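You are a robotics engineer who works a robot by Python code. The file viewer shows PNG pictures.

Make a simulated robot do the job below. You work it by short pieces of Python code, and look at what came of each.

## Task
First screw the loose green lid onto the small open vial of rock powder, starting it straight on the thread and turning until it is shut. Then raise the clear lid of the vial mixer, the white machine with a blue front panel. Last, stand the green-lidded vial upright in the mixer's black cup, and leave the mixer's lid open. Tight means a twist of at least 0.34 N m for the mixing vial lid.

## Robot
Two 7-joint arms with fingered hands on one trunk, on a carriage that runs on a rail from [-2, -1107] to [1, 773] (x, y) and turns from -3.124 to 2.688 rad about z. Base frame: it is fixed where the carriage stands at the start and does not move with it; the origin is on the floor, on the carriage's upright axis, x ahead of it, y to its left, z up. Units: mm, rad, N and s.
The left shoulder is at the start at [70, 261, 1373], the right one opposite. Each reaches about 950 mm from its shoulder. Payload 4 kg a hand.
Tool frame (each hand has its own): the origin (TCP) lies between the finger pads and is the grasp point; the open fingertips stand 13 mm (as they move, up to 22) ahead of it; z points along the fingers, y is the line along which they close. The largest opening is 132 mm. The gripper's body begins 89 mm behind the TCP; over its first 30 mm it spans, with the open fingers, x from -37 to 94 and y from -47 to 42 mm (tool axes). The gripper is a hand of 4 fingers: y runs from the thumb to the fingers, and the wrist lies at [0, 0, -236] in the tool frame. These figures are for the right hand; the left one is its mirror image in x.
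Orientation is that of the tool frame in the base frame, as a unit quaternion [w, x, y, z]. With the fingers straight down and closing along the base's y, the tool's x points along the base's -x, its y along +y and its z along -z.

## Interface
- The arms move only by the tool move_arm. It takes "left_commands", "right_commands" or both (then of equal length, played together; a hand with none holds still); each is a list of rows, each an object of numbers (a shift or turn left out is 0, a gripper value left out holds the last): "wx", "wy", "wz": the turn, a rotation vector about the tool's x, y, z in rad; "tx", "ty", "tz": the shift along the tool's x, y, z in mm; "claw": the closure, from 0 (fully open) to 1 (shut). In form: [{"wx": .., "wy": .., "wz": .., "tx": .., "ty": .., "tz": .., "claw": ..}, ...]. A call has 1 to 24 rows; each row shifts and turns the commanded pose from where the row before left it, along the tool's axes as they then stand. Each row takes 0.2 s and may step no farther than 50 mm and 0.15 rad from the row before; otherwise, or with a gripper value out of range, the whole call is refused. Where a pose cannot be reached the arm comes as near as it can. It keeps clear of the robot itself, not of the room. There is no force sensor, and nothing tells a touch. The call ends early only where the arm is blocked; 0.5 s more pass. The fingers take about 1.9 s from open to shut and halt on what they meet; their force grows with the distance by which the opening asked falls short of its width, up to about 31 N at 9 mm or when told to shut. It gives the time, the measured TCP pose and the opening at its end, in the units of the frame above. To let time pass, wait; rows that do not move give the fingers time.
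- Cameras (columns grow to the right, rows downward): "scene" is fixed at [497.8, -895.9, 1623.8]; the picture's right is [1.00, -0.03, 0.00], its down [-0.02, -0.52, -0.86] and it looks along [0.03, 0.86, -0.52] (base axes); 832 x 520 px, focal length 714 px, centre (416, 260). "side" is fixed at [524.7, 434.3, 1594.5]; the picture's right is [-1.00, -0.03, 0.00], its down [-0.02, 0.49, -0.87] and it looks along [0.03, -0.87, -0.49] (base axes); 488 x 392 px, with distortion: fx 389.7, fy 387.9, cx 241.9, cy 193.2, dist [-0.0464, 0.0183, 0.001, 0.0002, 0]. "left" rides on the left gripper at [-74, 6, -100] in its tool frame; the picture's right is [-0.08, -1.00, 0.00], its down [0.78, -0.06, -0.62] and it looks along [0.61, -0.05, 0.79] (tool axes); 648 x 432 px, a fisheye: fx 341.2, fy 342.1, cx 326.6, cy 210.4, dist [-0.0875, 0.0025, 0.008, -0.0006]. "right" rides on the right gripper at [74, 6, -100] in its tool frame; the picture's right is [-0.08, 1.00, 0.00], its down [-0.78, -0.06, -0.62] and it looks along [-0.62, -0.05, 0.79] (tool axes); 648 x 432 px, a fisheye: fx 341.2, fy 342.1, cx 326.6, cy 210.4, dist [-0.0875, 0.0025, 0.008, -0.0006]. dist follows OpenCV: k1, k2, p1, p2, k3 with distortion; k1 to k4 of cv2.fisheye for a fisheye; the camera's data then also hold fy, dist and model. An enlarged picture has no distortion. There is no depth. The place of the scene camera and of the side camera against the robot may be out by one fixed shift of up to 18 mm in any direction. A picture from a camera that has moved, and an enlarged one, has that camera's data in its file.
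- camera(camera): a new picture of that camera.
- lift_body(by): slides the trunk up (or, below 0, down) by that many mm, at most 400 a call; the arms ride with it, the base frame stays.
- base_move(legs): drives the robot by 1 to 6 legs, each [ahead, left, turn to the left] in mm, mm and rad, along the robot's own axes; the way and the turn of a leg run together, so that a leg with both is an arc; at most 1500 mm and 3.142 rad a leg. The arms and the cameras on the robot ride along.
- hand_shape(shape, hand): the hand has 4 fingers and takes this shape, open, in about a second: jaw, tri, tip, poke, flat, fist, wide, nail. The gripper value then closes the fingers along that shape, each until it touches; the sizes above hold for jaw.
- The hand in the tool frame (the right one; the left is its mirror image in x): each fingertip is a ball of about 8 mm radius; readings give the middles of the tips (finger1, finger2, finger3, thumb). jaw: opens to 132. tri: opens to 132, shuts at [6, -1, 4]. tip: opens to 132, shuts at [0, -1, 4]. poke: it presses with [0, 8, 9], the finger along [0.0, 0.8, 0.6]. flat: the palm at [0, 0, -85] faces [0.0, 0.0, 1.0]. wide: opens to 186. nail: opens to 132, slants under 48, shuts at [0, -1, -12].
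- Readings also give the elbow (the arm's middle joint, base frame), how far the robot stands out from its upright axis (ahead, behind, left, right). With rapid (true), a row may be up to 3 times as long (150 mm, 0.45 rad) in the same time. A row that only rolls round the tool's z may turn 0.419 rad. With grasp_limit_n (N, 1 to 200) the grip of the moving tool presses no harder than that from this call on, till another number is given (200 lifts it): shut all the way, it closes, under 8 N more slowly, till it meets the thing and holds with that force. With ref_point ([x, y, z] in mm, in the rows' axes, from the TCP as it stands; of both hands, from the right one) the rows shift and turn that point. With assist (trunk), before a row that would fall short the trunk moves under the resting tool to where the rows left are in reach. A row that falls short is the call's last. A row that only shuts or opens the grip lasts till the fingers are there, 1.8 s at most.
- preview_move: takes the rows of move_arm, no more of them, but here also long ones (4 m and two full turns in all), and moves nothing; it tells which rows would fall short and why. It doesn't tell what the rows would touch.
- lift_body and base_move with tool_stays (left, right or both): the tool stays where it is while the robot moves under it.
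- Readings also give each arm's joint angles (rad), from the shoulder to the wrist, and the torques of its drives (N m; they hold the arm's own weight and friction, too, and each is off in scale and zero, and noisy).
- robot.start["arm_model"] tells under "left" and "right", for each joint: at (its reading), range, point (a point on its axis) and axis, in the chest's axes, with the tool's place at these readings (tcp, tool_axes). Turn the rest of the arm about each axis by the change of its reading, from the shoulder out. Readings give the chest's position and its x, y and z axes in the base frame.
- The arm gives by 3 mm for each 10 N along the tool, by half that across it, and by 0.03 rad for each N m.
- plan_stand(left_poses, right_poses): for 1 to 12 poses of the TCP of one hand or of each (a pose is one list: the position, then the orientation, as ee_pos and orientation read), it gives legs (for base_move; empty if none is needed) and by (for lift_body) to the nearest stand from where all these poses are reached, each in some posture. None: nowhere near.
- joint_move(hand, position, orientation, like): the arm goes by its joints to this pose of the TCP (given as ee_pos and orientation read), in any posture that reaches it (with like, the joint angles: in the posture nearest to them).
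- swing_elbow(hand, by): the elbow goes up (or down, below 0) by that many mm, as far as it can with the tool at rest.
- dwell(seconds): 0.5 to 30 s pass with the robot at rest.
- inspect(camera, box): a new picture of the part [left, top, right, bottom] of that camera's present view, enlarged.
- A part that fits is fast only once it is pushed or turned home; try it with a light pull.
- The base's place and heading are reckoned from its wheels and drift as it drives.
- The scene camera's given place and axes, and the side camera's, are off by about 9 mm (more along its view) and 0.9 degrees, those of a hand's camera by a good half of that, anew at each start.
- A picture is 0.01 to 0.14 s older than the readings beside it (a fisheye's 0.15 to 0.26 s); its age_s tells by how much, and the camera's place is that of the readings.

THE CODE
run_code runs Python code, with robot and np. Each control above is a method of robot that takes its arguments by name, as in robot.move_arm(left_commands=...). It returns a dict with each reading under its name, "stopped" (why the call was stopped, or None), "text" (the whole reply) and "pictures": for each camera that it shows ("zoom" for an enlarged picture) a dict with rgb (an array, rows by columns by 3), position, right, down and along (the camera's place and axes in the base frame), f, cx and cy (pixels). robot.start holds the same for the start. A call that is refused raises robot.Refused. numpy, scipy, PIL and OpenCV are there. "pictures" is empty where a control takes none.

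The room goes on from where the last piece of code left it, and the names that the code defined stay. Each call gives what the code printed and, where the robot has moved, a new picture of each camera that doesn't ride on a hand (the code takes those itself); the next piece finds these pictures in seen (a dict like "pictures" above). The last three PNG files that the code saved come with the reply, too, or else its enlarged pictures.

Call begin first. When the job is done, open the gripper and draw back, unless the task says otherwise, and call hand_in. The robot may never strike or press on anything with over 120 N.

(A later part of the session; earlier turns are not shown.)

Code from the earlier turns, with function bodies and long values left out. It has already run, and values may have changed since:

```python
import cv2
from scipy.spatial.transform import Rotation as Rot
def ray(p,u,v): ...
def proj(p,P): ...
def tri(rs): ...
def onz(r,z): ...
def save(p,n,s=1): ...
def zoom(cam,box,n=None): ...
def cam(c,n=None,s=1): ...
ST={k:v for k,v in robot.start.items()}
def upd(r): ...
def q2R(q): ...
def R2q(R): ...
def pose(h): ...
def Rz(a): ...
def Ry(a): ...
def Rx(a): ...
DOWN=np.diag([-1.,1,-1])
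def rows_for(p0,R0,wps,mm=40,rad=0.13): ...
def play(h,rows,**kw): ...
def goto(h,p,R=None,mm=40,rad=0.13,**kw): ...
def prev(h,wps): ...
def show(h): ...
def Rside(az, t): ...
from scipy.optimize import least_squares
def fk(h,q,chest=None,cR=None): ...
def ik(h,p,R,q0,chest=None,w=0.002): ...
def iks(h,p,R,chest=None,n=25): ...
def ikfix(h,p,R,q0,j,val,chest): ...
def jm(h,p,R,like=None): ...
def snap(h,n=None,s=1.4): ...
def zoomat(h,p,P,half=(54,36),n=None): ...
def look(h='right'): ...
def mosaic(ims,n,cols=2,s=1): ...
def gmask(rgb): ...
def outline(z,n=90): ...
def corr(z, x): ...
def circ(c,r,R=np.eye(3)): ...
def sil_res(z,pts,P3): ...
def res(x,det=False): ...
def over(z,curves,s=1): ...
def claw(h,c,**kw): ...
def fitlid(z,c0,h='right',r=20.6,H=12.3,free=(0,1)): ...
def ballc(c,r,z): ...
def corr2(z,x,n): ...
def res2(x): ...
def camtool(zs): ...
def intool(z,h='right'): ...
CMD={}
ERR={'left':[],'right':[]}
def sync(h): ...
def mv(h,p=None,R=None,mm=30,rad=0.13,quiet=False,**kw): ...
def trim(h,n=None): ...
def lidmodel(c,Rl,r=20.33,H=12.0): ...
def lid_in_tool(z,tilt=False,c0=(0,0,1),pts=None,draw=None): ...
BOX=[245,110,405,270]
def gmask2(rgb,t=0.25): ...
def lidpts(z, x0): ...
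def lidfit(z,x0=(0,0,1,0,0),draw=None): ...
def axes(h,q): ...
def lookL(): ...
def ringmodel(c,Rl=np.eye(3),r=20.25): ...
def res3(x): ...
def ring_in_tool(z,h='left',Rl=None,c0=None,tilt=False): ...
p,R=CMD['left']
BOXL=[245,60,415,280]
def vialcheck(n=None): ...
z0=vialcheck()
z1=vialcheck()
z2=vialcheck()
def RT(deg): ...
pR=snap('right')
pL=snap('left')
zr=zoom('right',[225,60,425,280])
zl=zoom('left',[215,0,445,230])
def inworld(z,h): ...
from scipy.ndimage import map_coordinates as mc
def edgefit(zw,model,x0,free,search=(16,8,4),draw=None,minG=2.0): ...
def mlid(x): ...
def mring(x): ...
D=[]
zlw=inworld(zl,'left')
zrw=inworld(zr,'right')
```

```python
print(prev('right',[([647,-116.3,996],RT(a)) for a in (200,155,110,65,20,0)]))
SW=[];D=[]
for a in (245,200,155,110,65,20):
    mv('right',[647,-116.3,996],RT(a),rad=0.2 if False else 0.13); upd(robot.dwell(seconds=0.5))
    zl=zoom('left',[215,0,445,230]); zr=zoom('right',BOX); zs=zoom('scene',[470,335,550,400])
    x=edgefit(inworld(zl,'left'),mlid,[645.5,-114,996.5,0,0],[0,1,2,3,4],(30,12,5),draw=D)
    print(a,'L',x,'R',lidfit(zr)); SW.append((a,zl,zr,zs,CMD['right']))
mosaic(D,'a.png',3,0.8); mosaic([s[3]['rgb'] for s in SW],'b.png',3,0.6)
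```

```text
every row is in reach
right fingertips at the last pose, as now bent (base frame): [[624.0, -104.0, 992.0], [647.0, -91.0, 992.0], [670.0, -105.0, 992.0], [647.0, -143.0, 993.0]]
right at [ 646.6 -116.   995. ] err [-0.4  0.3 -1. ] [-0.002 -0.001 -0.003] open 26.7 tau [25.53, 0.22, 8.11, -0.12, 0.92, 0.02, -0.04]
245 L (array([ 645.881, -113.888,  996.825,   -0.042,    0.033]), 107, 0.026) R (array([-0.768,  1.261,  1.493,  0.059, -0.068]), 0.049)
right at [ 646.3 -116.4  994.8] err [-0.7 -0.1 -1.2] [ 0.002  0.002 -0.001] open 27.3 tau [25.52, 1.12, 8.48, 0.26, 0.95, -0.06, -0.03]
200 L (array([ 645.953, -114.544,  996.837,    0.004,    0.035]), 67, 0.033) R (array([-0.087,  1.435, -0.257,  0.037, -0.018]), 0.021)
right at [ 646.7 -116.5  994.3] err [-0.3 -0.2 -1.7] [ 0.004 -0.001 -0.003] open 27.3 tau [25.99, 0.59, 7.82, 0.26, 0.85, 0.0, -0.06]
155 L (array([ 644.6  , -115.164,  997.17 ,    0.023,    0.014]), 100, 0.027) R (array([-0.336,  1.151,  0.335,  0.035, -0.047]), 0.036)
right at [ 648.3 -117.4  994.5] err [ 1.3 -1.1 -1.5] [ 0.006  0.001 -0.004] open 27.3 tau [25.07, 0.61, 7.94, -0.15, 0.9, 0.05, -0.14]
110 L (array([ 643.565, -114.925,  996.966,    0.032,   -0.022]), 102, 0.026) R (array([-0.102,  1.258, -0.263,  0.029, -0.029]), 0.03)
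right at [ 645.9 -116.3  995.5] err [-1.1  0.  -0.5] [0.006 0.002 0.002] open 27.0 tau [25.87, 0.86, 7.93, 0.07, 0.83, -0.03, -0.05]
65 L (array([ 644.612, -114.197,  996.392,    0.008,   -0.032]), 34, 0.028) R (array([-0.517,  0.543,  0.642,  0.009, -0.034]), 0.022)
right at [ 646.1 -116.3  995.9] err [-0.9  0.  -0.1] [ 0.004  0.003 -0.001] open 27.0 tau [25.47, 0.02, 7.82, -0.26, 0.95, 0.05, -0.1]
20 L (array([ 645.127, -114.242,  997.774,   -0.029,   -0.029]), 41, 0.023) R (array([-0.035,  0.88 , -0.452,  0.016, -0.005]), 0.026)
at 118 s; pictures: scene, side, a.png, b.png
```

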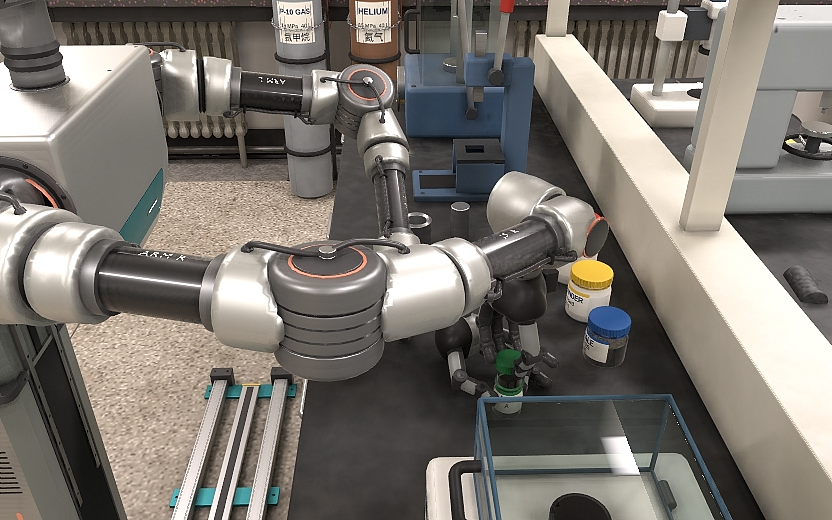

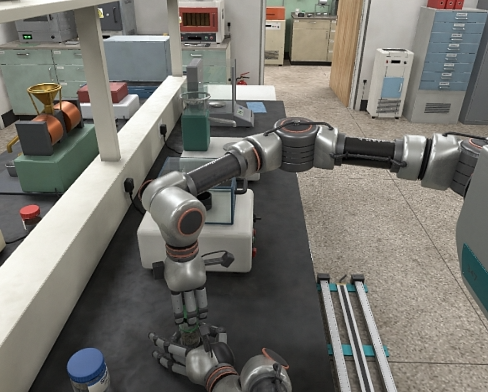

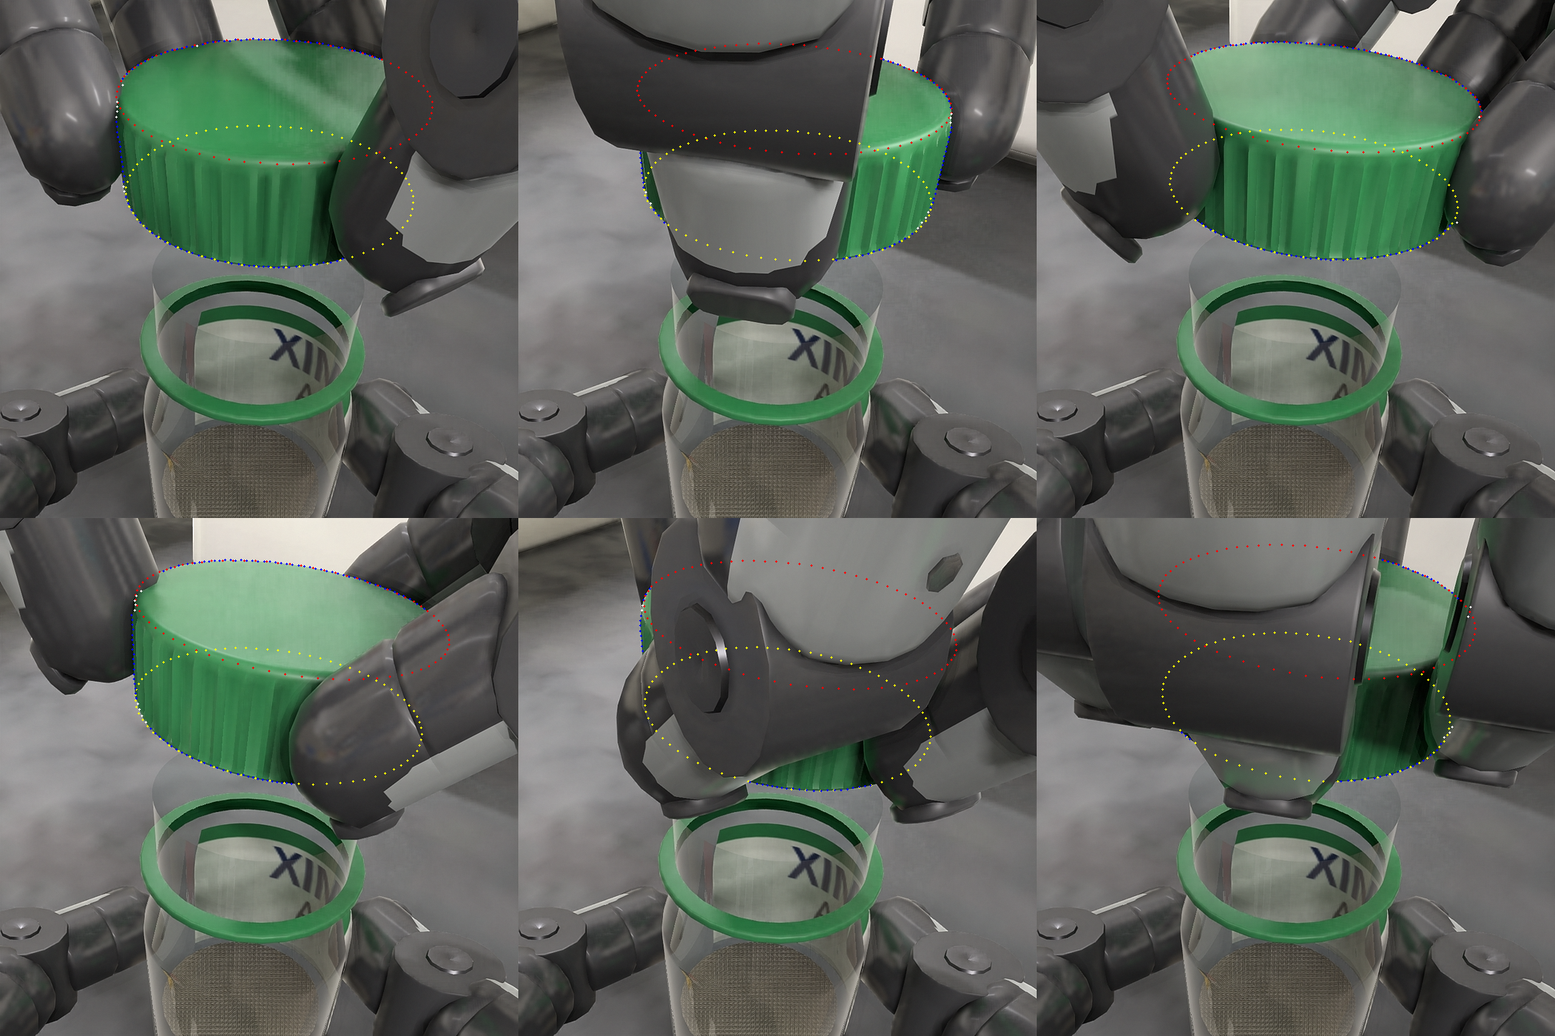

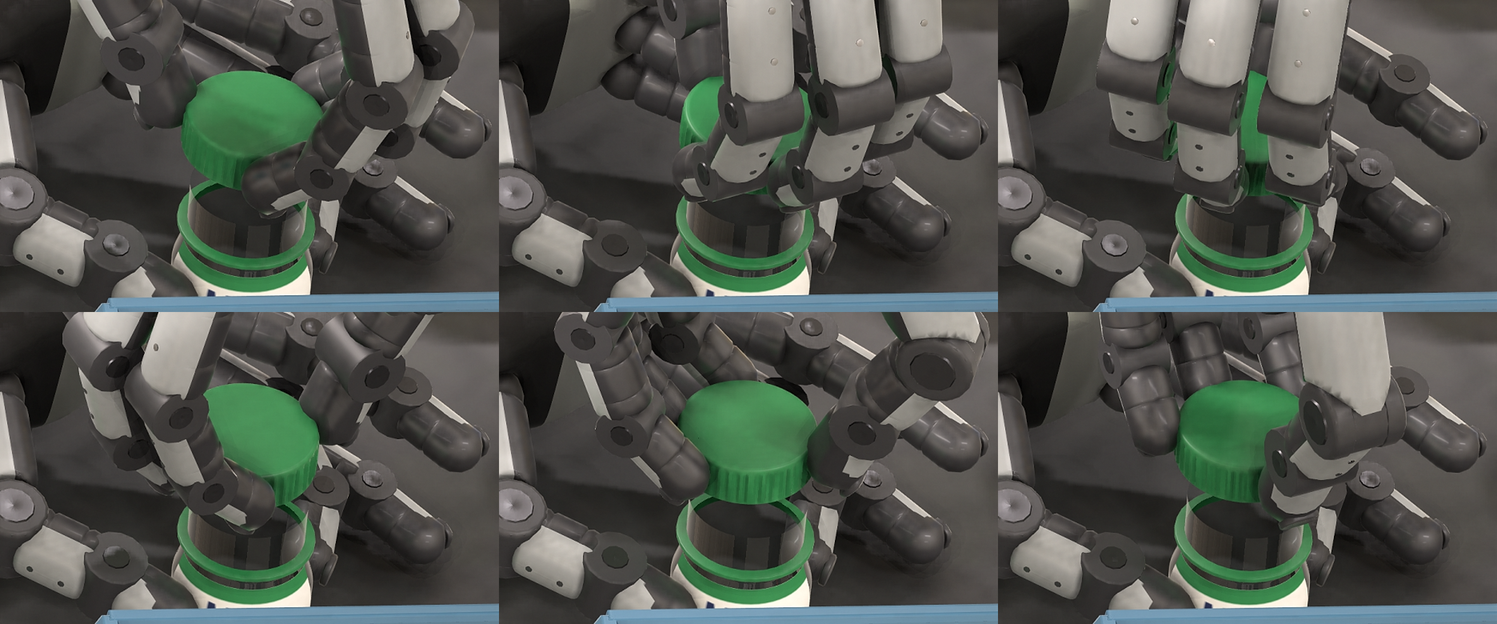

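```python
TILT=np.array([0.015,-0.038,0]); CTOOL=np.array([0.1,1.1,-0.3]); AX=np.array([648.2,-117.3])
def lidpose(deg,z):
    R=RT(deg)@Rot.from_rotvec(-TILT).as_matrix(); return np.r_[AX,z]-R@CTOOL,R
def both(z0,D=None):
    upd(robot.dwell(seconds=0.5)); zl=zoom('left',[215,0,445,230]); w=inworld(zl,'left')
    x=edgefit(w,mlid,[646.3,-115.4,z0+0.6,0,0],[0,1,2,3,4],(24,10,5),draw=D)
    print('   L lid',x); return zl,w,x[0]
D=[]
for a in (110,155,245):
    mv('right',*lidpose(a,994)); zl,w,x=both(994,D)
print('ring',edgefit(w,mring,[646.3,-115.5,956.8,0,0],[0,1,2,3,4],draw=D))
mosaic(D,'a.png',2,0.8)
```

```text
right at [ 648.9 -118.7  993.6] err [-0.299 -1.858 -0.08 ] [ 0.009  0.002 -0.004] open 26.9 tau [25.82, 0.88, 7.76, 0.15, 0.79, -0.03, 0.02]
   L lid (array([ 646.67 , -115.516,  994.784,   -0.027,   -0.003]), 96, 0.027)
right at [ 649.  -116.9  992.7] err [ 0.417 -0.63  -0.98 ] [ 0.004 -0.003 -0.007] open 26.9 tau [25.39, 0.81, 8.24, 0.35, 0.77, -0.03, -0.04]
   L lid (array([ 646.666, -115.615,  994.331,   -0.028,   -0.017]), 97, 0.026)
right at [ 647.1 -117.   993.5] err [-0.07  -0.083 -0.18 ] [ 0.002 -0.003 -0.007] open 26.8 tau [25.53, 0.41, 8.22, 0.56, 0.9, 0.0, -0.03]
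   L lid (array([ 646.297, -114.683,  994.613,   -0.012,   -0.015]), 103, 0.032)
ring (array([ 646.169, -115.417,  957.092,   -0.006,    0.005]), 79, 0.036)
at 127 s; pictures: scene, side, a.png
```

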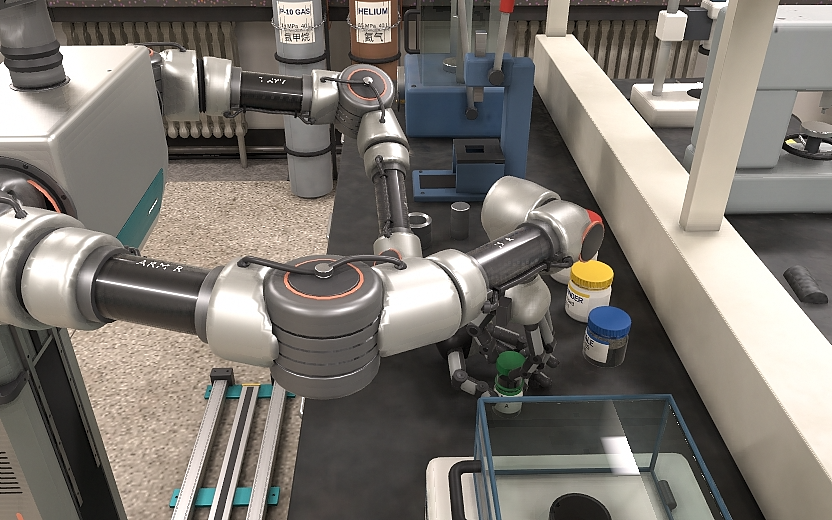

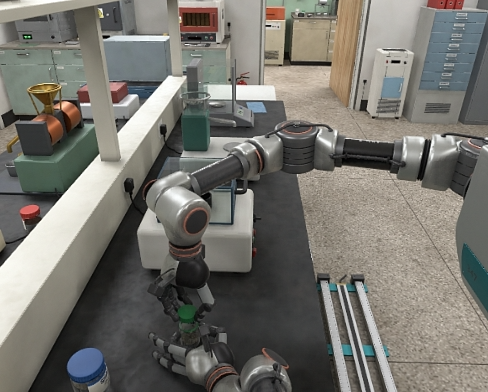

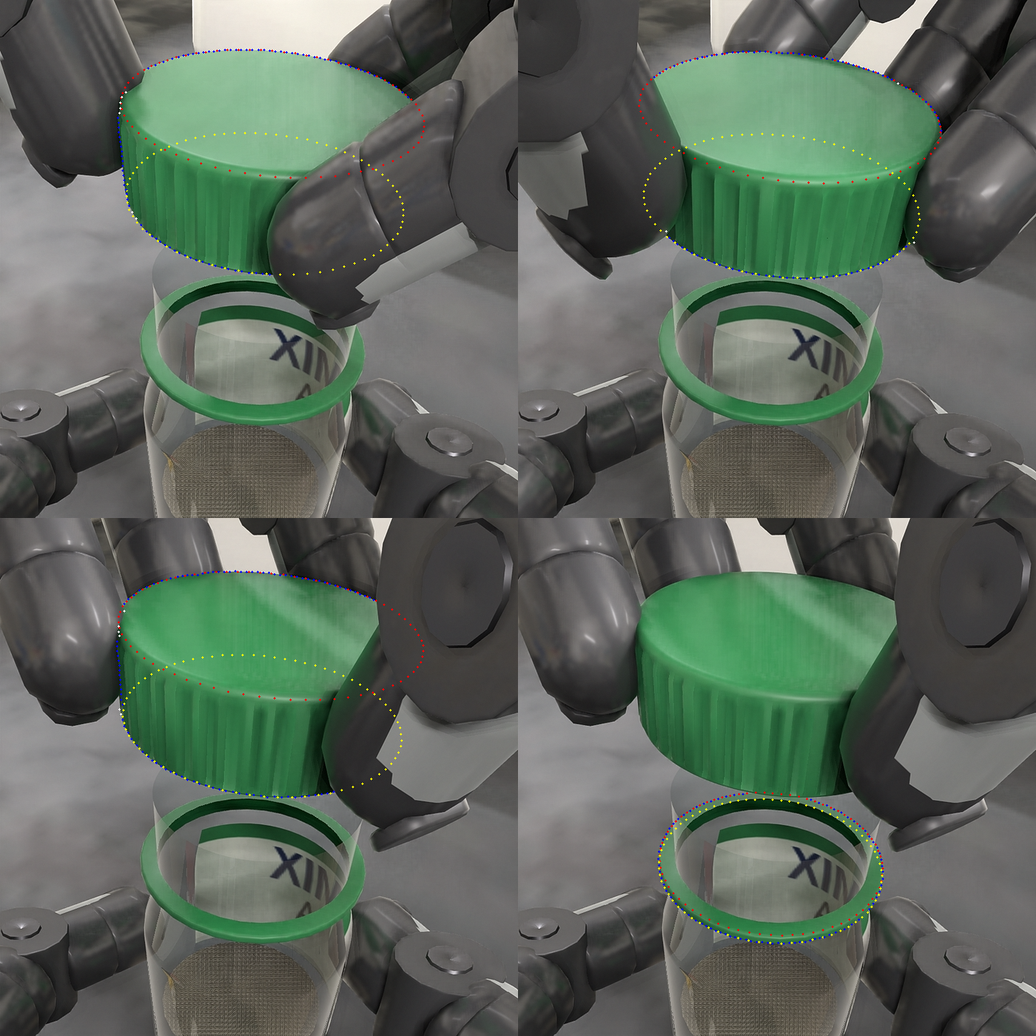

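```python
D=[]
def tau(h,n=1):
    return np.array(ST[h+'_joint torques'])
zprev=994
for zc in (986,982,979,977,975.5):
    mv('right',*lidpose(245,zc),mm=2.5); zl,w,x=both(zc,D); print('   cmd',zc,'diff',round(x[2]-zc,2),'tau',tau('right'))
    if x[2]-zc>1.6: break
mosaic(D,'a.png',3,0.8)
```

```text
right at [ 647.7 -118.   986.2] err [ 0.53  -1.083  0.52 ] [ 0.002 -0.003 -0.   ] open 26.8 tau [24.38, 0.8, 7.98, 0.5, 0.78, -0.11, 0.01]
   L lid (array([ 647.021, -115.416,  986.982,   -0.011,   -0.017]), 93, 0.03)
   cmd 986 diff 0.98 tau [25.3   0.68  8.07  0.3   0.92 -0.03 -0.05]
right at [ 647.4 -117.9  982. ] err [ 0.23  -0.983  0.32 ] [ 0.002 -0.003 -0.   ] open 26.8 tau [24.84, 0.44, 7.92, 0.64, 0.84, -0.08, -0.03]
   L lid (array([ 646.902, -115.687,  982.274,   -0.014,   -0.016]), 90, 0.031)
   cmd 982 diff 0.27 tau [25.52  0.63  8.17  0.75  0.91 -0.01 -0.04]
right at [ 647.4 -116.4  977.3] err [ 0.23   0.517 -1.38 ] [ 0.002 -0.003 -0.   ] open 26.8 tau [25.11, 0.47, 7.98, 0.61, 0.87, -0.09, -0.02]
   L lid (array([ 646.519, -115.571,  979.091,   -0.01 ,   -0.015]), 86, 0.037)
   cmd 979 diff 0.09 tau [25.07  0.37  8.16  0.2   0.87 -0.05 -0.06]
right at [ 648.1 -116.8  975.5] err [ 0.93   0.117 -1.18 ] [ 0.002 -0.003 -0.   ] open 26.8 tau [25.23, 0.11, 8.19, 0.31, 0.75, -0.08, -0.04]
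   L lid (array([ 646.4  , -115.565,  977.115,   -0.011,   -0.016]), 84, 0.037)
   cmd 977 diff 0.12 tau [25.31  0.46  7.95  0.34  0.83 -0.08 -0.01]
right at [ 646.2 -118.   975.5] err [-0.97  -1.083  0.32 ] [ 0.002 -0.003 -0.   ] open 26.8 tau [24.51, 1.37, 7.93, 0.02, 0.68, 0.15, -0.09]
   L lid (array([ 646.371, -115.889,  975.869,   -0.013,   -0.002]), 82, 0.038)
   cmd 975.5 diff 0.37 tau [24.81  1.41  7.7  -0.03  0.64  0.2  -0.06]
at 133 s; pictures: scene, side, a.png
```

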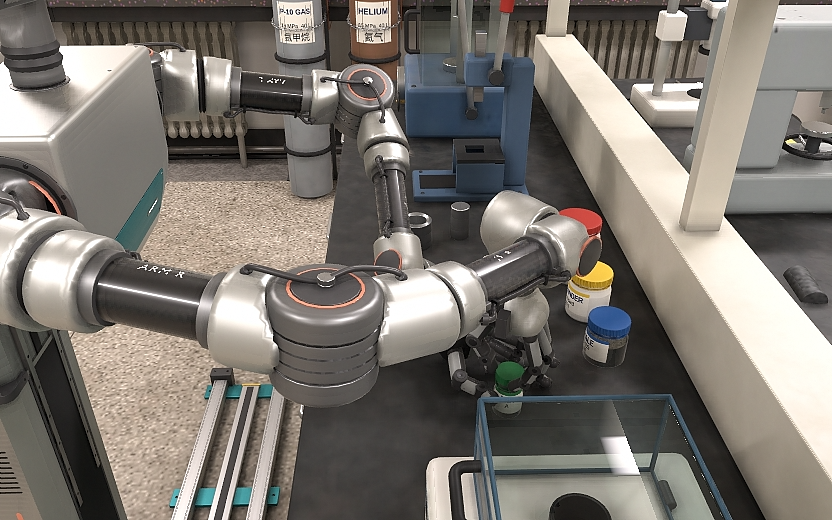

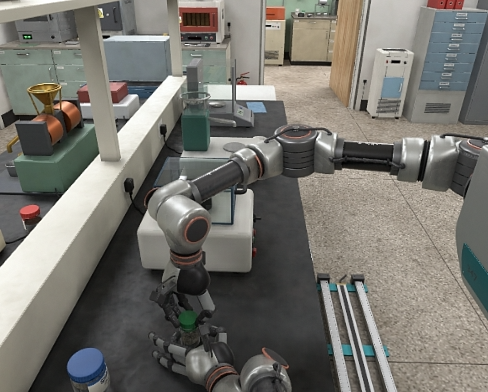

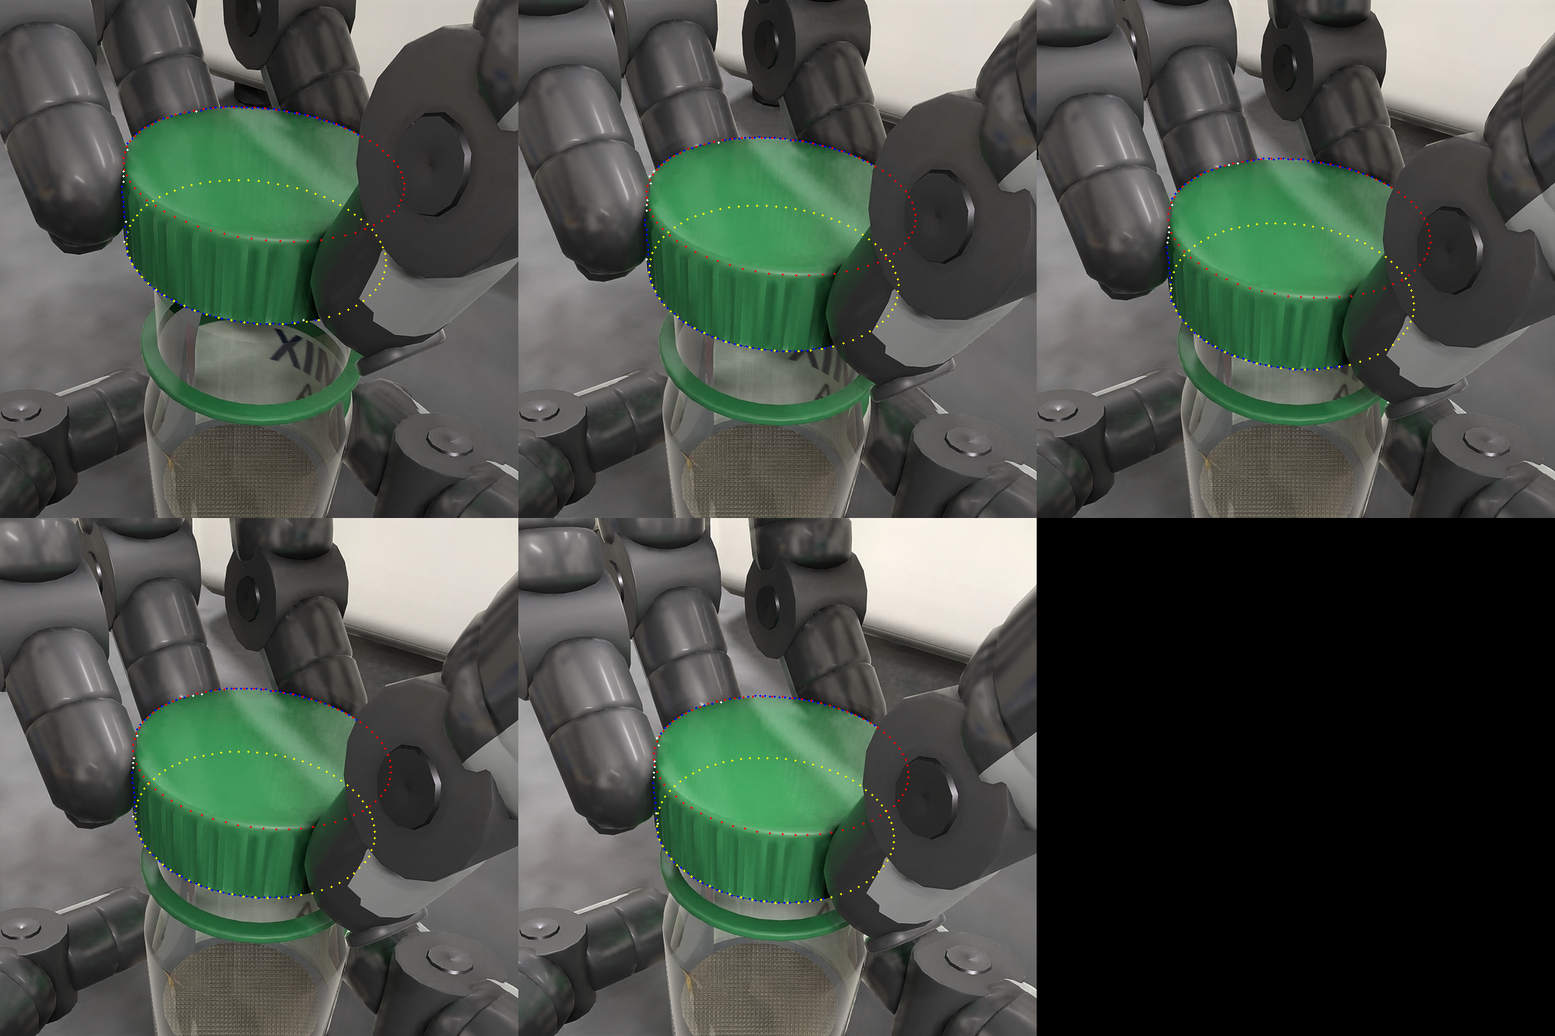

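```python
D=[]
mv('right',*lidpose(245,974.5),mm=1); zl,w,x=both(975.5,D); print(tau('right'),tau('left'))
mv('right',*lidpose(225,974.3),rad=0.07); zl,w,x=both(975.3,D); print(tau('right'),tau('left'))
mosaic(D,'a.png',2,1.0)
```

```text
right at [ 646.1 -117.8  975.2] err [-1.07  -0.883  1.02 ] [ 0.002 -0.003 -0.   ] open 26.8 tau [24.2, 0.61, 7.15, 0.35, 0.59, 0.19, 0.04]
   L lid (array([ 646.101, -115.53 ,  976.014,   -0.013,   -0.005]), 79, 0.031)
[24.28  0.65  7.27  0.04  0.57  0.26 -0.06] [20.33 -0.08  7.67 -0.36 -0.67  0.5   0.03]
right at [ 647.7 -118.6  974.3] err [ 0.337 -2.012  0.32 ] [ 0.004 -0.002 -0.003] open 26.6 tau [25.41, 0.44, 7.86, -0.21, 0.7, 0.04, 0.04]
   L lid (array([ 648.996, -118.267,  973.166,   -0.05 ,   -0.023]), 58, 0.049)
[25.04  0.53  8.15 -0.1   0.74 -0.04  0.  ] [20.2  -0.82  8.   -0.21 -0.74  0.46 -0.01]
at 136 s; pictures: scene, side, a.png
```

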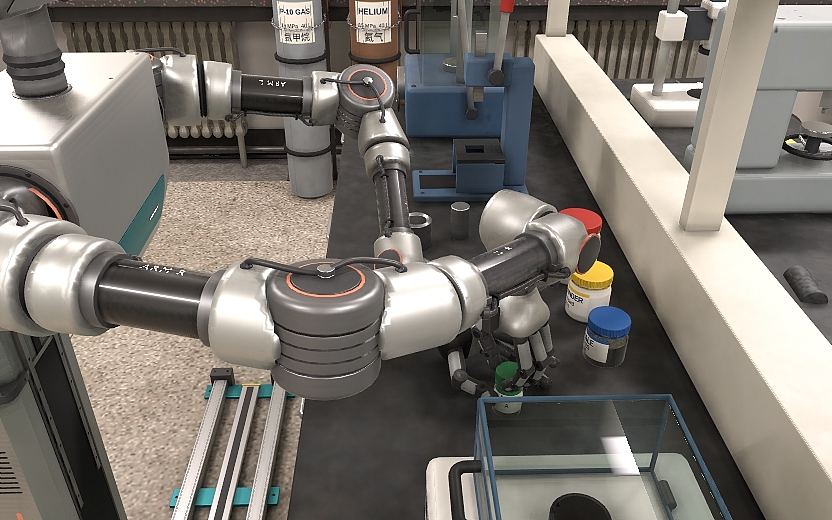

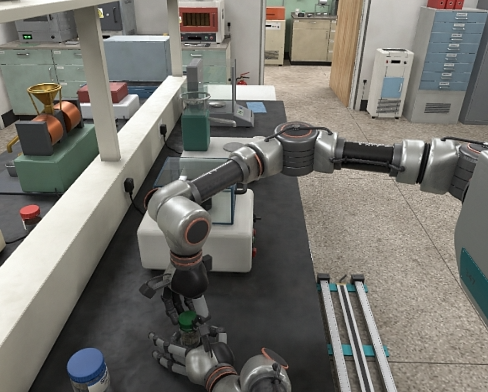

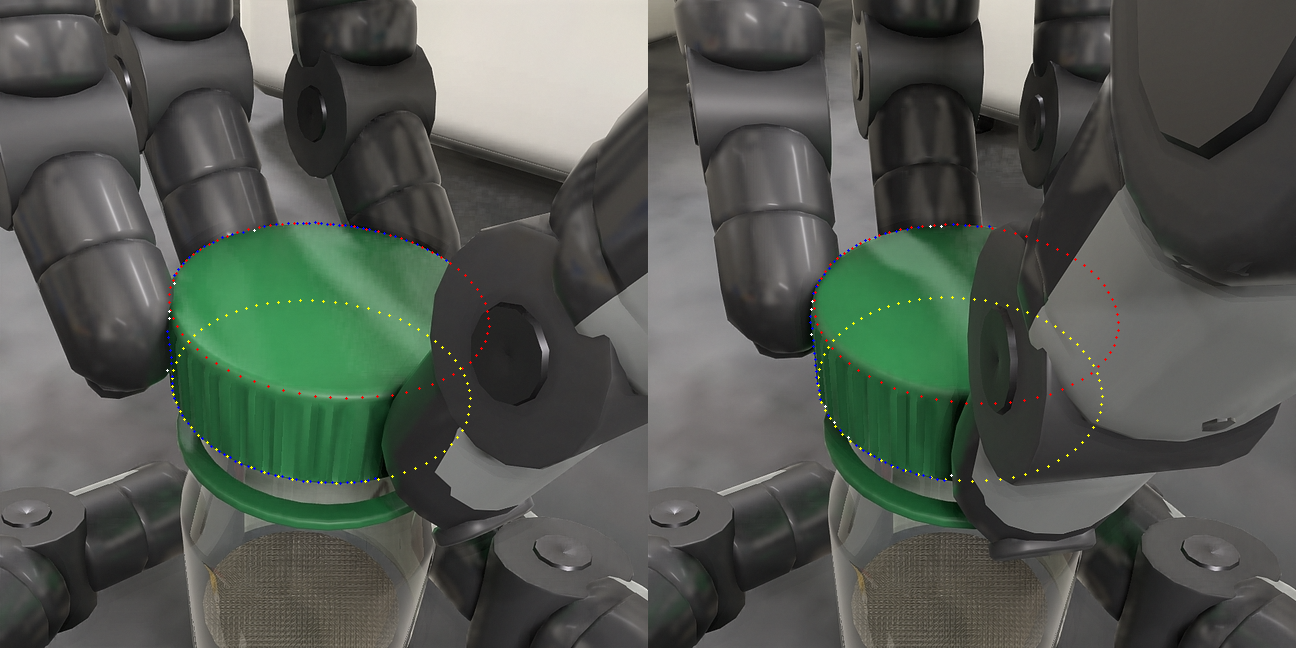

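```python
def height(z0,D=None):
    upd(robot.dwell(seconds=0.5)); zl=zoom('left',[235,30,425,220]); w=inworld(zl,'left')
    r=edgefit(w,mring,[646.2,-115.4,957.1,-0.006,0.005],[0,1],(6,4))
    x=edgefit(w,mlid,[r[0][0],r[0][1],z0,-0.012,-0.005],[2],(12,6,4),draw=D)
    print('   ring',r[0][:2],r[1:],'lid z',round(x[0][2],2),x[1:],'tauR',tau('right'),'tauL',tau('left')); return x[0][2],w
D=[]; zc=974.0; zl_=975.7
for a in (190,160,130):
    mv('right',*lidpose(a,zc),rad=0.08,quiet=True); zl_,w=height(zl_,D); zc=min(zc,zl_-1.8); print(a,zc,ERR['right'][-1])
print(edgefit(w,mlid,[646.2,-115.4,zl_,0,0],[0,1,2,3,4],(12,6,4),draw=D))
mosaic(D,'a.png',2,1.0)
```

```text
ring [ 646.735 -116.279] (32, 0.033) lid z 975.1 (83, 0.104) tauR [25.35  0.75  8.1  -0.76  0.54 -0.31 -0.02] tauL [19.34 -0.98  7.69  0.47 -0.72  0.17 -0.03]
190 973.2995280615723 [ 0.277 -0.663 -0.58   0.004  0.003 -0.008]
   ring [ 646.273 -116.448] (51, 0.027) lid z 974.86 (105, 0.077) tauR [24.09  1.95  6.73 -0.68  0.43  0.31 -0.02] tauL [20.01 -0.53  7.5  -0.21 -0.55  0.4   0.04]
160 973.0572531302633 [-0.692 -0.959 -0.379  0.002  0.002 -0.007]
   ring [ 646.49  -116.117] (51, 0.027) lid z 974.49 (113, 0.074) tauR [25.91  1.11  8.27 -0.99  0.48 -0.35 -0.03] tauL [20.25 -1.9   8.25  0.94 -0.85  0.3   0.01]
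130 972.6851003814777 [ 0.818 -0.872 -0.337 -0.002  0.006 -0.001]
(array([ 646.513, -115.986,  974.606,   -0.007,    0.003]), 113, 0.027)
at 143 s; pictures: scene, side, a.png
```

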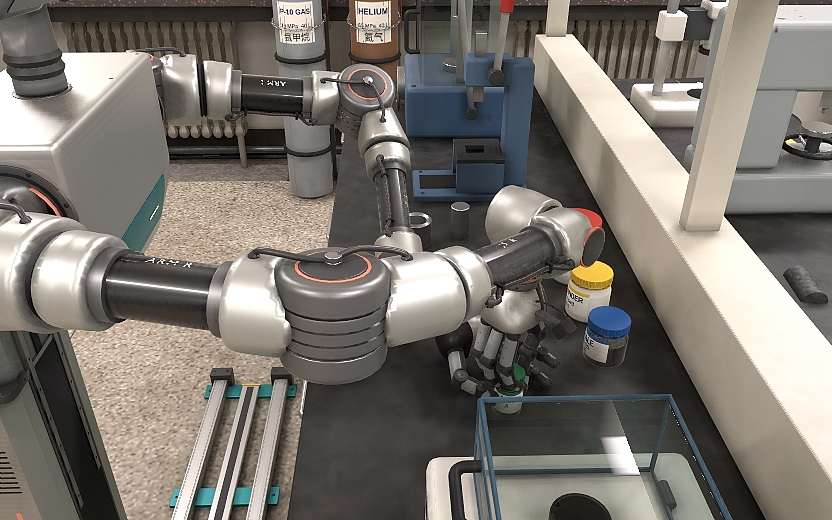

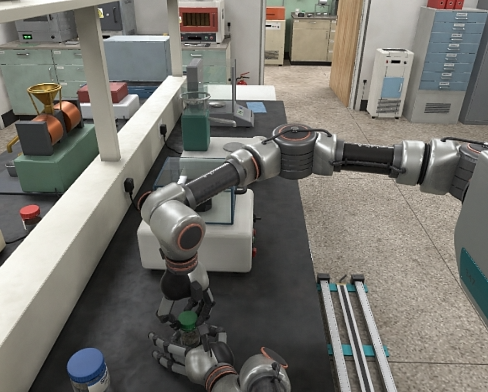

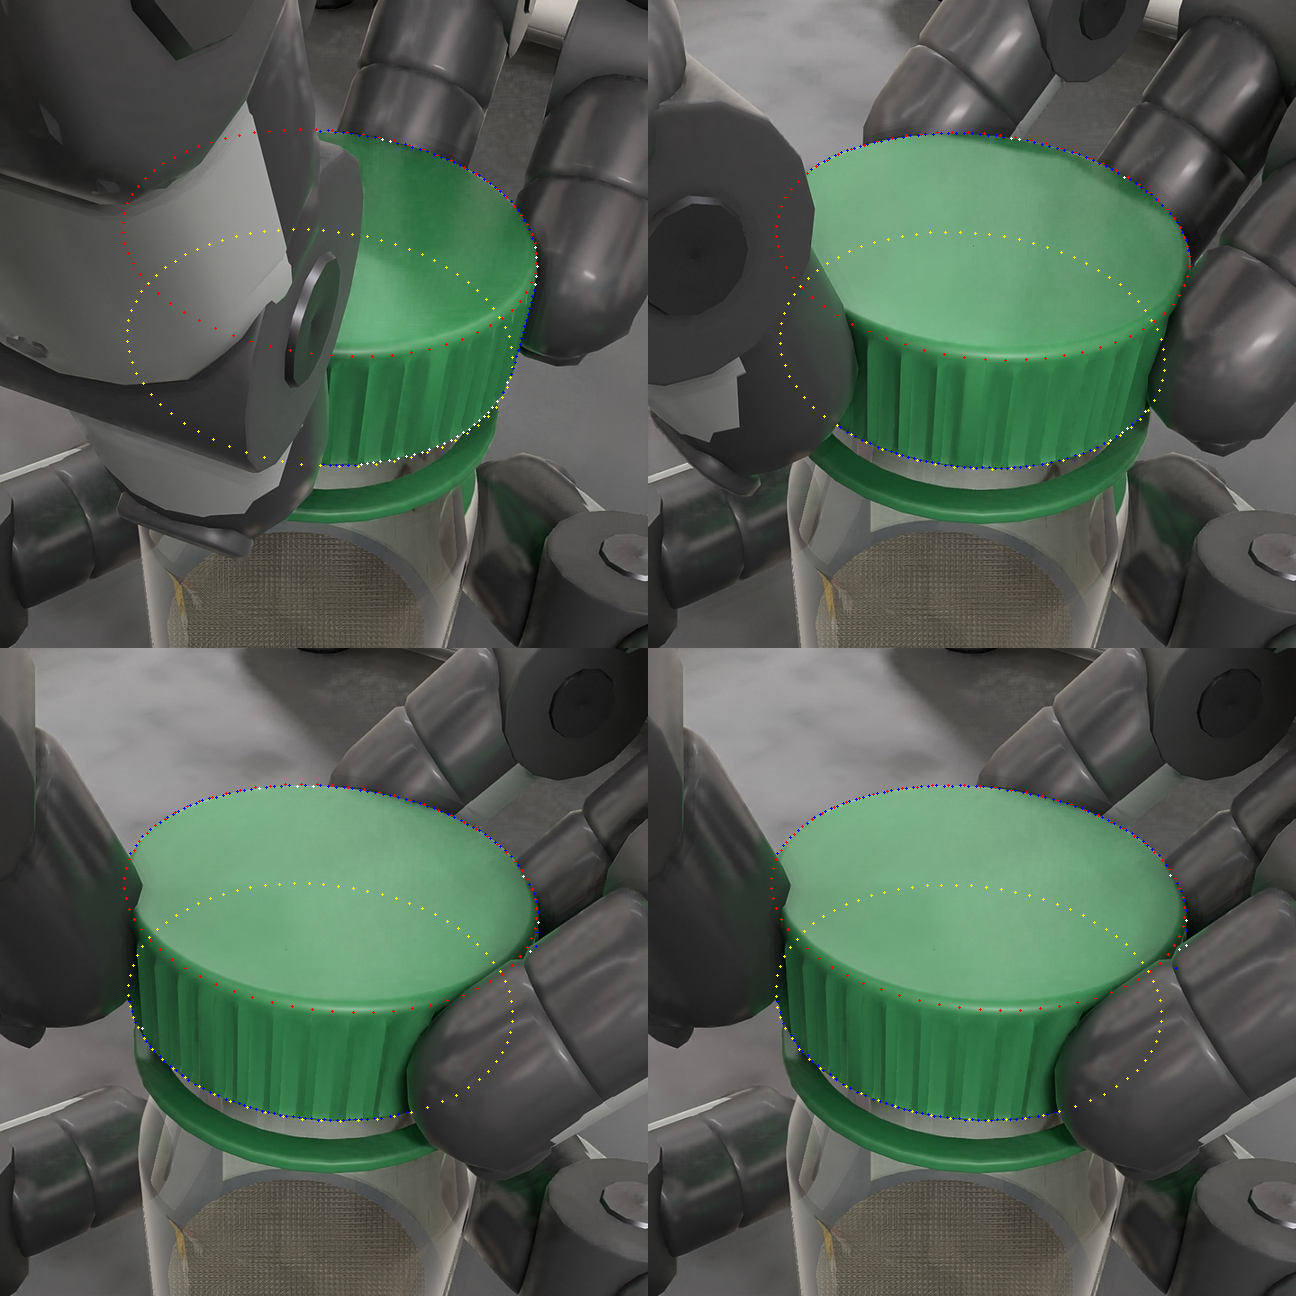

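```python
D=[]
for a in (100,70,40,10):
    zc-=0.3
    mv('right',*lidpose(a,zc),rad=0.08,quiet=True); zl_,w=height(zl_-0.3,D); print(a,zc,ERR['right'][-1],ST['right_fingertips'])
    if abs(tau('right')[6]+0.04)>0.15: break
mosaic(D,'a.png',2,0.8); snap('right','b.png');
```

```text
ring [ 646.161 -115.746] (31, 0.032) lid z 974.3 (97, 0.049) tauR [26.46  1.44  7.58 -0.95  0.48 -0.1  -0.04] tauL [20.73 -1.67  8.26  0.33 -0.81  0.48  0.  ]
100 972.3851003814777 [ 0.037 -0.677  0.135  0.     0.007 -0.009] [[22.7, 13.3, 5.1], [-0.5, 26.5, 5.4], [-22.8, 12.1, 4.7], [0.6, -26.0, 3.0]]
   ring [ 646.109 -115.235] (6, 0.069) lid z 973.97 (42, 0.05) tauR [26.41  0.49  7.87 -0.97  0.57 -0.09 -0.05] tauL [20.56 -0.92  8.31  0.13 -0.82  0.51  0.01]
70 972.0851003814778 [-0.159 -0.108  1.435  0.004  0.003 -0.004] [[23.1, 12.3, 5.3], [-0.5, 26.5, 5.4], [-22.6, 12.8, 5.5], [0.6, -26.0, 3.0]]
   ring [ 646.189 -115.998] (21, 0.028) lid z 973.5 (28, 0.063) tauR [26.47  1.09  7.66 -1.36  0.52  0.21 -0.06] tauL [20.68 -0.64  7.88 -0.41 -0.72  0.59  0.02]
40 971.7851003814778 [ 0.028 -0.718  0.735  0.004  0.003 -0.007] [[23.1, 12.3, 5.3], [-0.5, 26.5, 5.4], [-22.6, 12.8, 5.5], [0.6, -26.0, 3.0]]
   ring [ 646.26  -115.414] (21, 0.022) lid z 973.37 (32, 0.099) tauR [26.62  0.98  8.1  -1.    0.65 -0.1   0.  ] tauL [20.49 -1.14  8.37  0.22 -0.84  0.51 -0.03]
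10 971.4851003814779 [ 0.223 -0.037  0.535 -0.002  0.001  0.002] [[23.1, 12.3, 5.3], [-0.5, 26.5, 5.4], [-22.6, 12.8, 5.5], [0.6, -26.0, 3.0]]
at 152 s; pictures: scene, side, a.png, b.png
```

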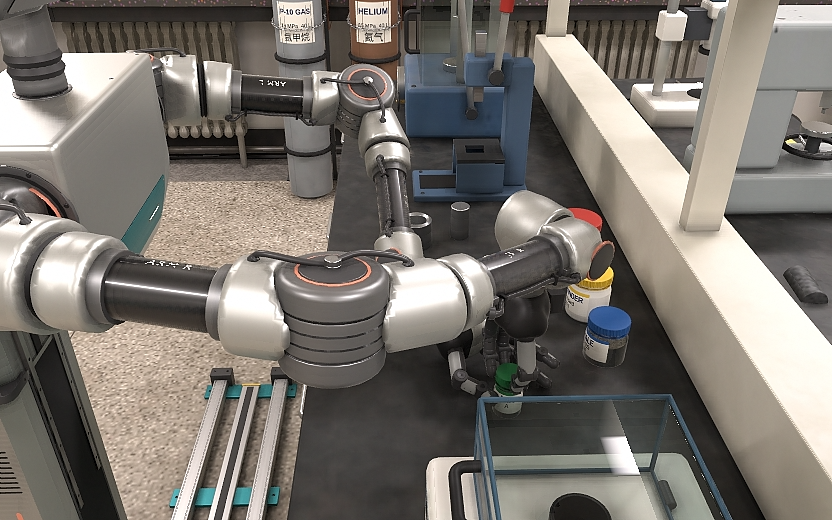

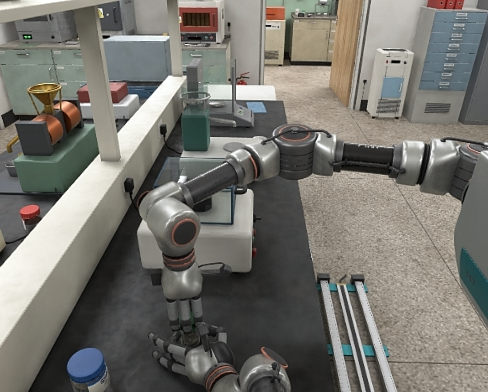

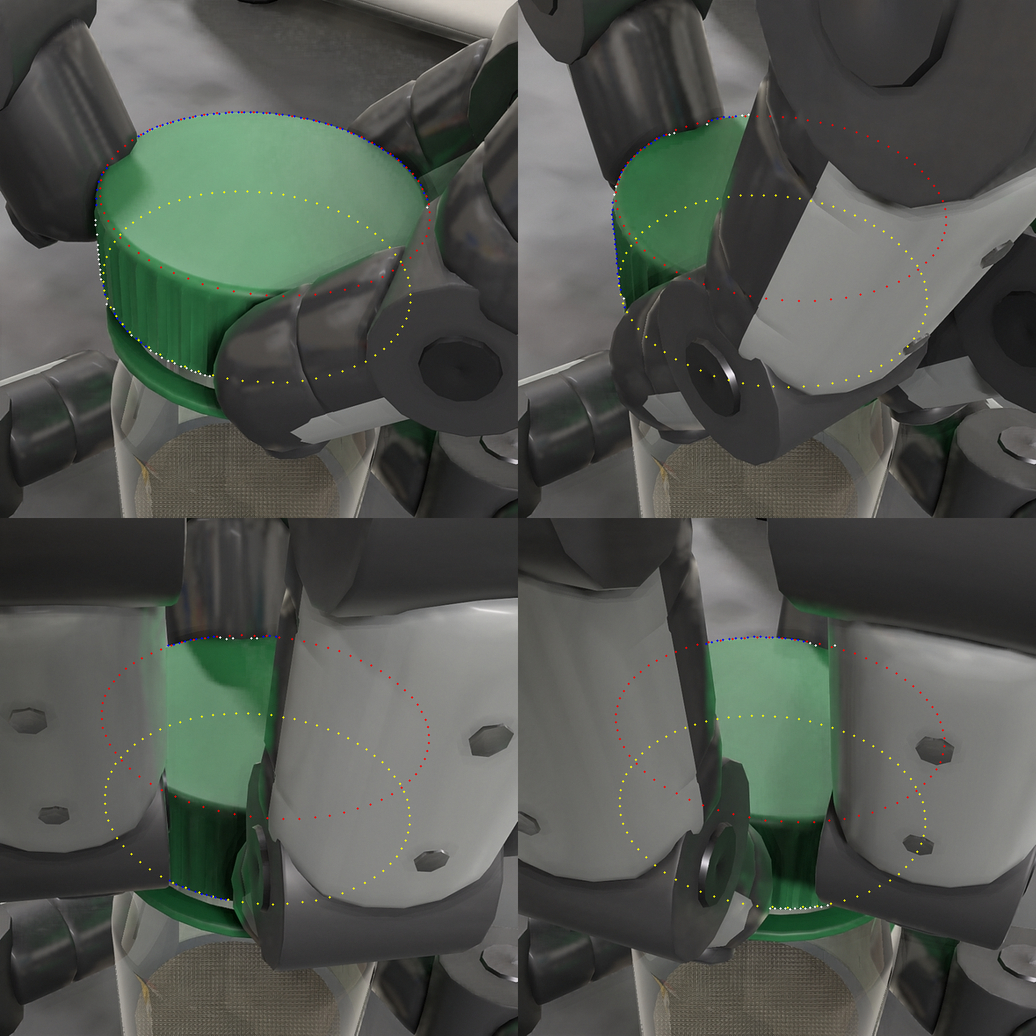

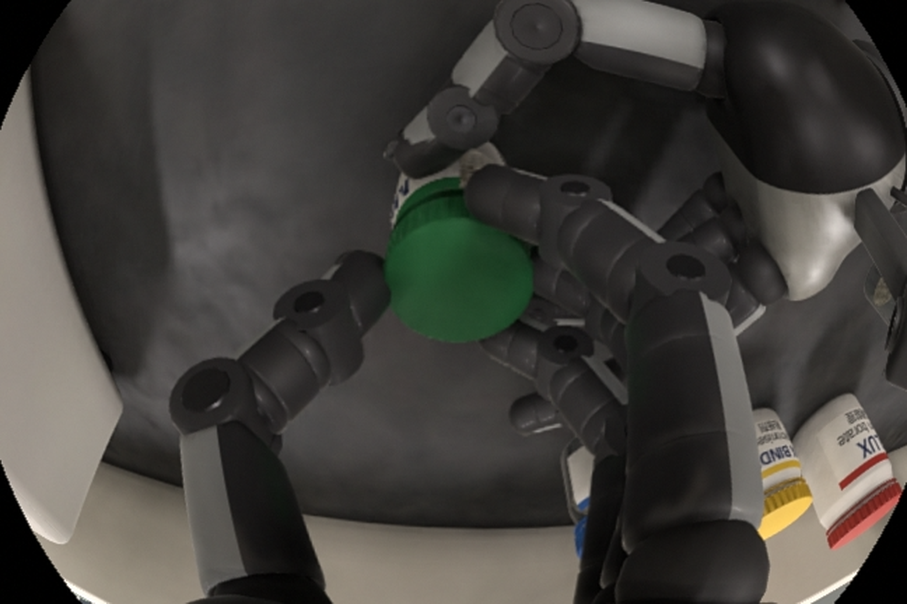

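```python
mv('right',*lidpose(10,973.3),quiet=True)
claw('right',0.6); upd(robot.dwell(seconds=0.8)); print(ST['right_opening'],ST['right_fingertips'])
TILT=np.zeros(3); CTOOL=np.array([0,0.4,-1.8])
mv('right',*lidpose(10,973.2)); zl_,w=height(973.3)
mv('right',*lidpose(130,973.2)); D=[]; zl_,w=height(zl_,D)
mv('right',*lidpose(245,973.2)); zl_,w=height(zl_,D)
zr=zoom('right',BOX); print(lidfit(zr,x0=(0,0.4,-1.8,0,0))); D.append(zr['rgb'])
mosaic(D,'a.png',3,0.8)
```

```text
right open 53.4 [[23.3, 35.4, 4.7], [-0.1, 35.5, 5.8], [-22.9, 35.1, 5.0], [0.0, -36.5, 3.9]]
53.4 [[23.3, 35.4, 4.7], [0.2, 35.4, 5.8], [-22.7, 34.0, 4.3], [0.0, -36.5, 3.9]]
right at [ 648.2 -120.1  972.3] err [-0.069 -2.406  0.9  ] [0.008 0.005 0.002] open 53.4 tau [24.84, -0.39, 7.77, -0.54, 0.85, -0.05, -0.02]
   ring [ 644.956 -116.055] (2, 0.0) lid z 973.69 (13, 0.074) tauR [25.08  0.23  7.92 -0.34  0.98  0.07 -0.05] tauL [20.51 -1.43  8.33 -0.49 -0.83  0.59  0.03]
right at [ 648.3 -119.4  972.8] err [-0.206 -2.357  1.4  ] [0.001 0.002 0.001] open 53.4 tau [26.08, 0.69, 7.9, 0.27, 0.86, 0.07, -0.03]
   ring [ 645.721 -115.558] (63, 0.034) lid z 973.46 (157, 0.1) tauR [25.55  0.37  7.6  -0.2   0.9   0.08 -0.01] tauL [20.56 -1.06  8.4  -0.22 -0.85  0.53  0.01]
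right at [ 648.2 -119.4  973.2] err [ 0.363 -2.269  1.8  ] [-0.     0.004 -0.001] open 53.4 tau [24.67, -0.14, 7.85, -0.37, 0.92, 0.05, -0.06]
   ring [ 645.76  -115.524] (56, 0.05) lid z 973.46 (128, 0.076) tauR [25.77  0.2   8.02  0.26  0.84  0.   -0.03] tauL [20.69 -0.97  8.28 -0.23 -0.81  0.6   0.  ]
(array([ 0.388, -1.787,  0.777, -0.006,  0.   ]), 0.033)
at 164 s; pictures: scene, side, a.png
```

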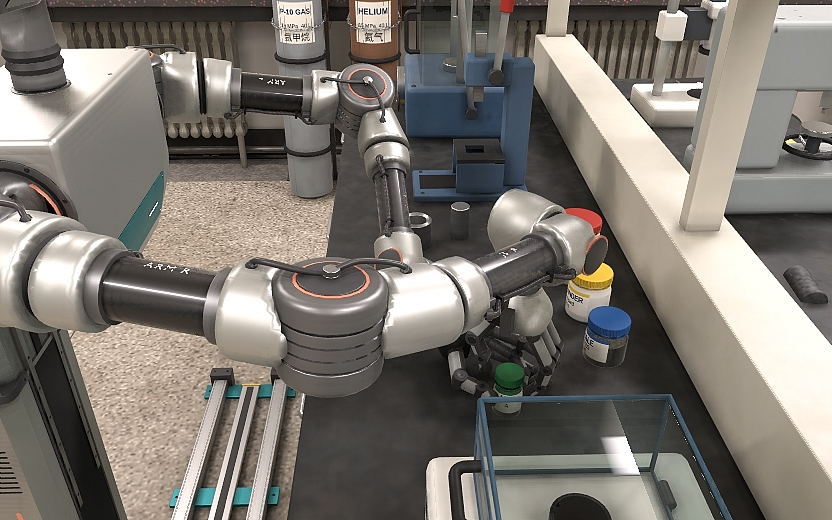

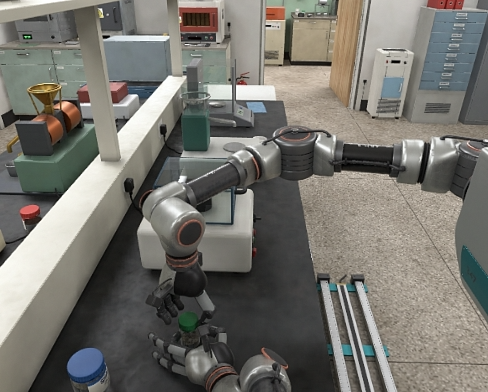

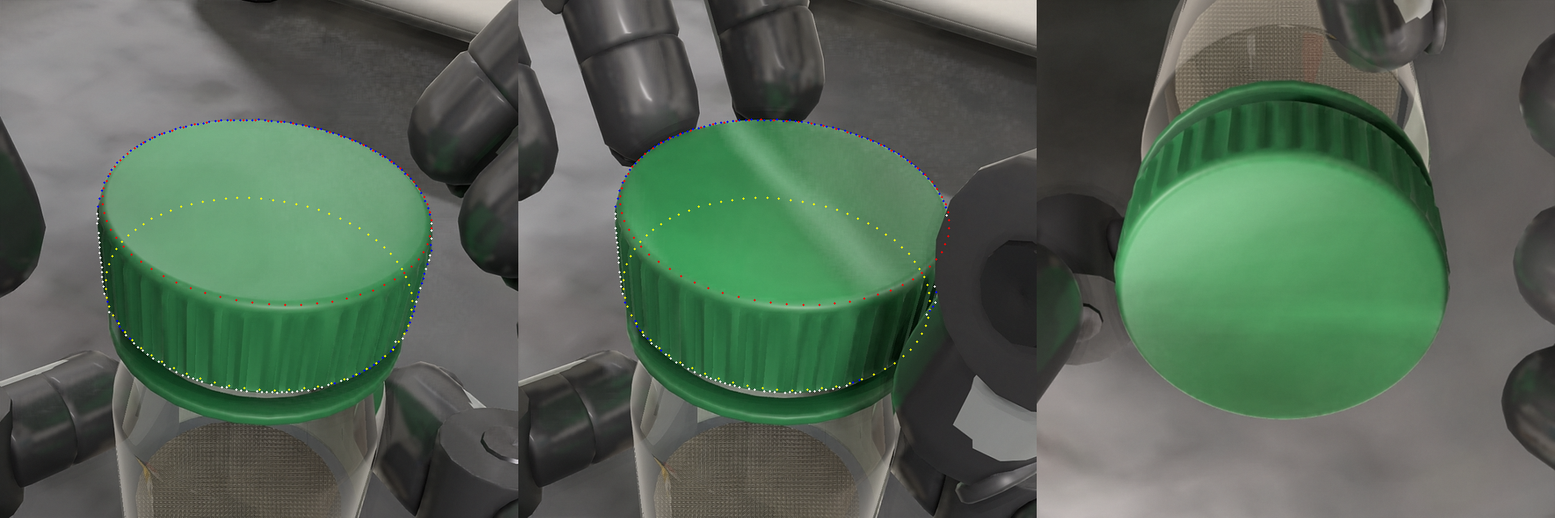

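```python
trim('right',3)
AX=np.array([647.6,-116.9])
def lidR():
    upd(robot.dwell(seconds=0.5)); zr=zoom('right',BOX); x=lidfit(zr,x0=(0,0.4,-1.8,0,0)); print('lid in tool',x); return x[0],zr
mv('right',*lidpose(245,973.0)); x,zr=lidR()
P,R=CMD['right']; print('lid world',P+R@x[:3])
```

```text
trim [ 0.029 -2.344  1.367  0.003  0.004  0.   ]
right at [ 647.3 -116.7  971.2] err [0.063 0.031 0.   ] [ 0.002  0.004 -0.003] open 53.4 tau [25.4, 0.47, 7.84, 0.46, 0.89, 0.02, -0.04]
lid in tool (array([-1.014,  0.503, -1.426,  0.001,  0.008]), 0.045)
lid world [ 647.265 -117.863  972.626]
at 165 s; pictures: scene, side, 312_zoom.png
```

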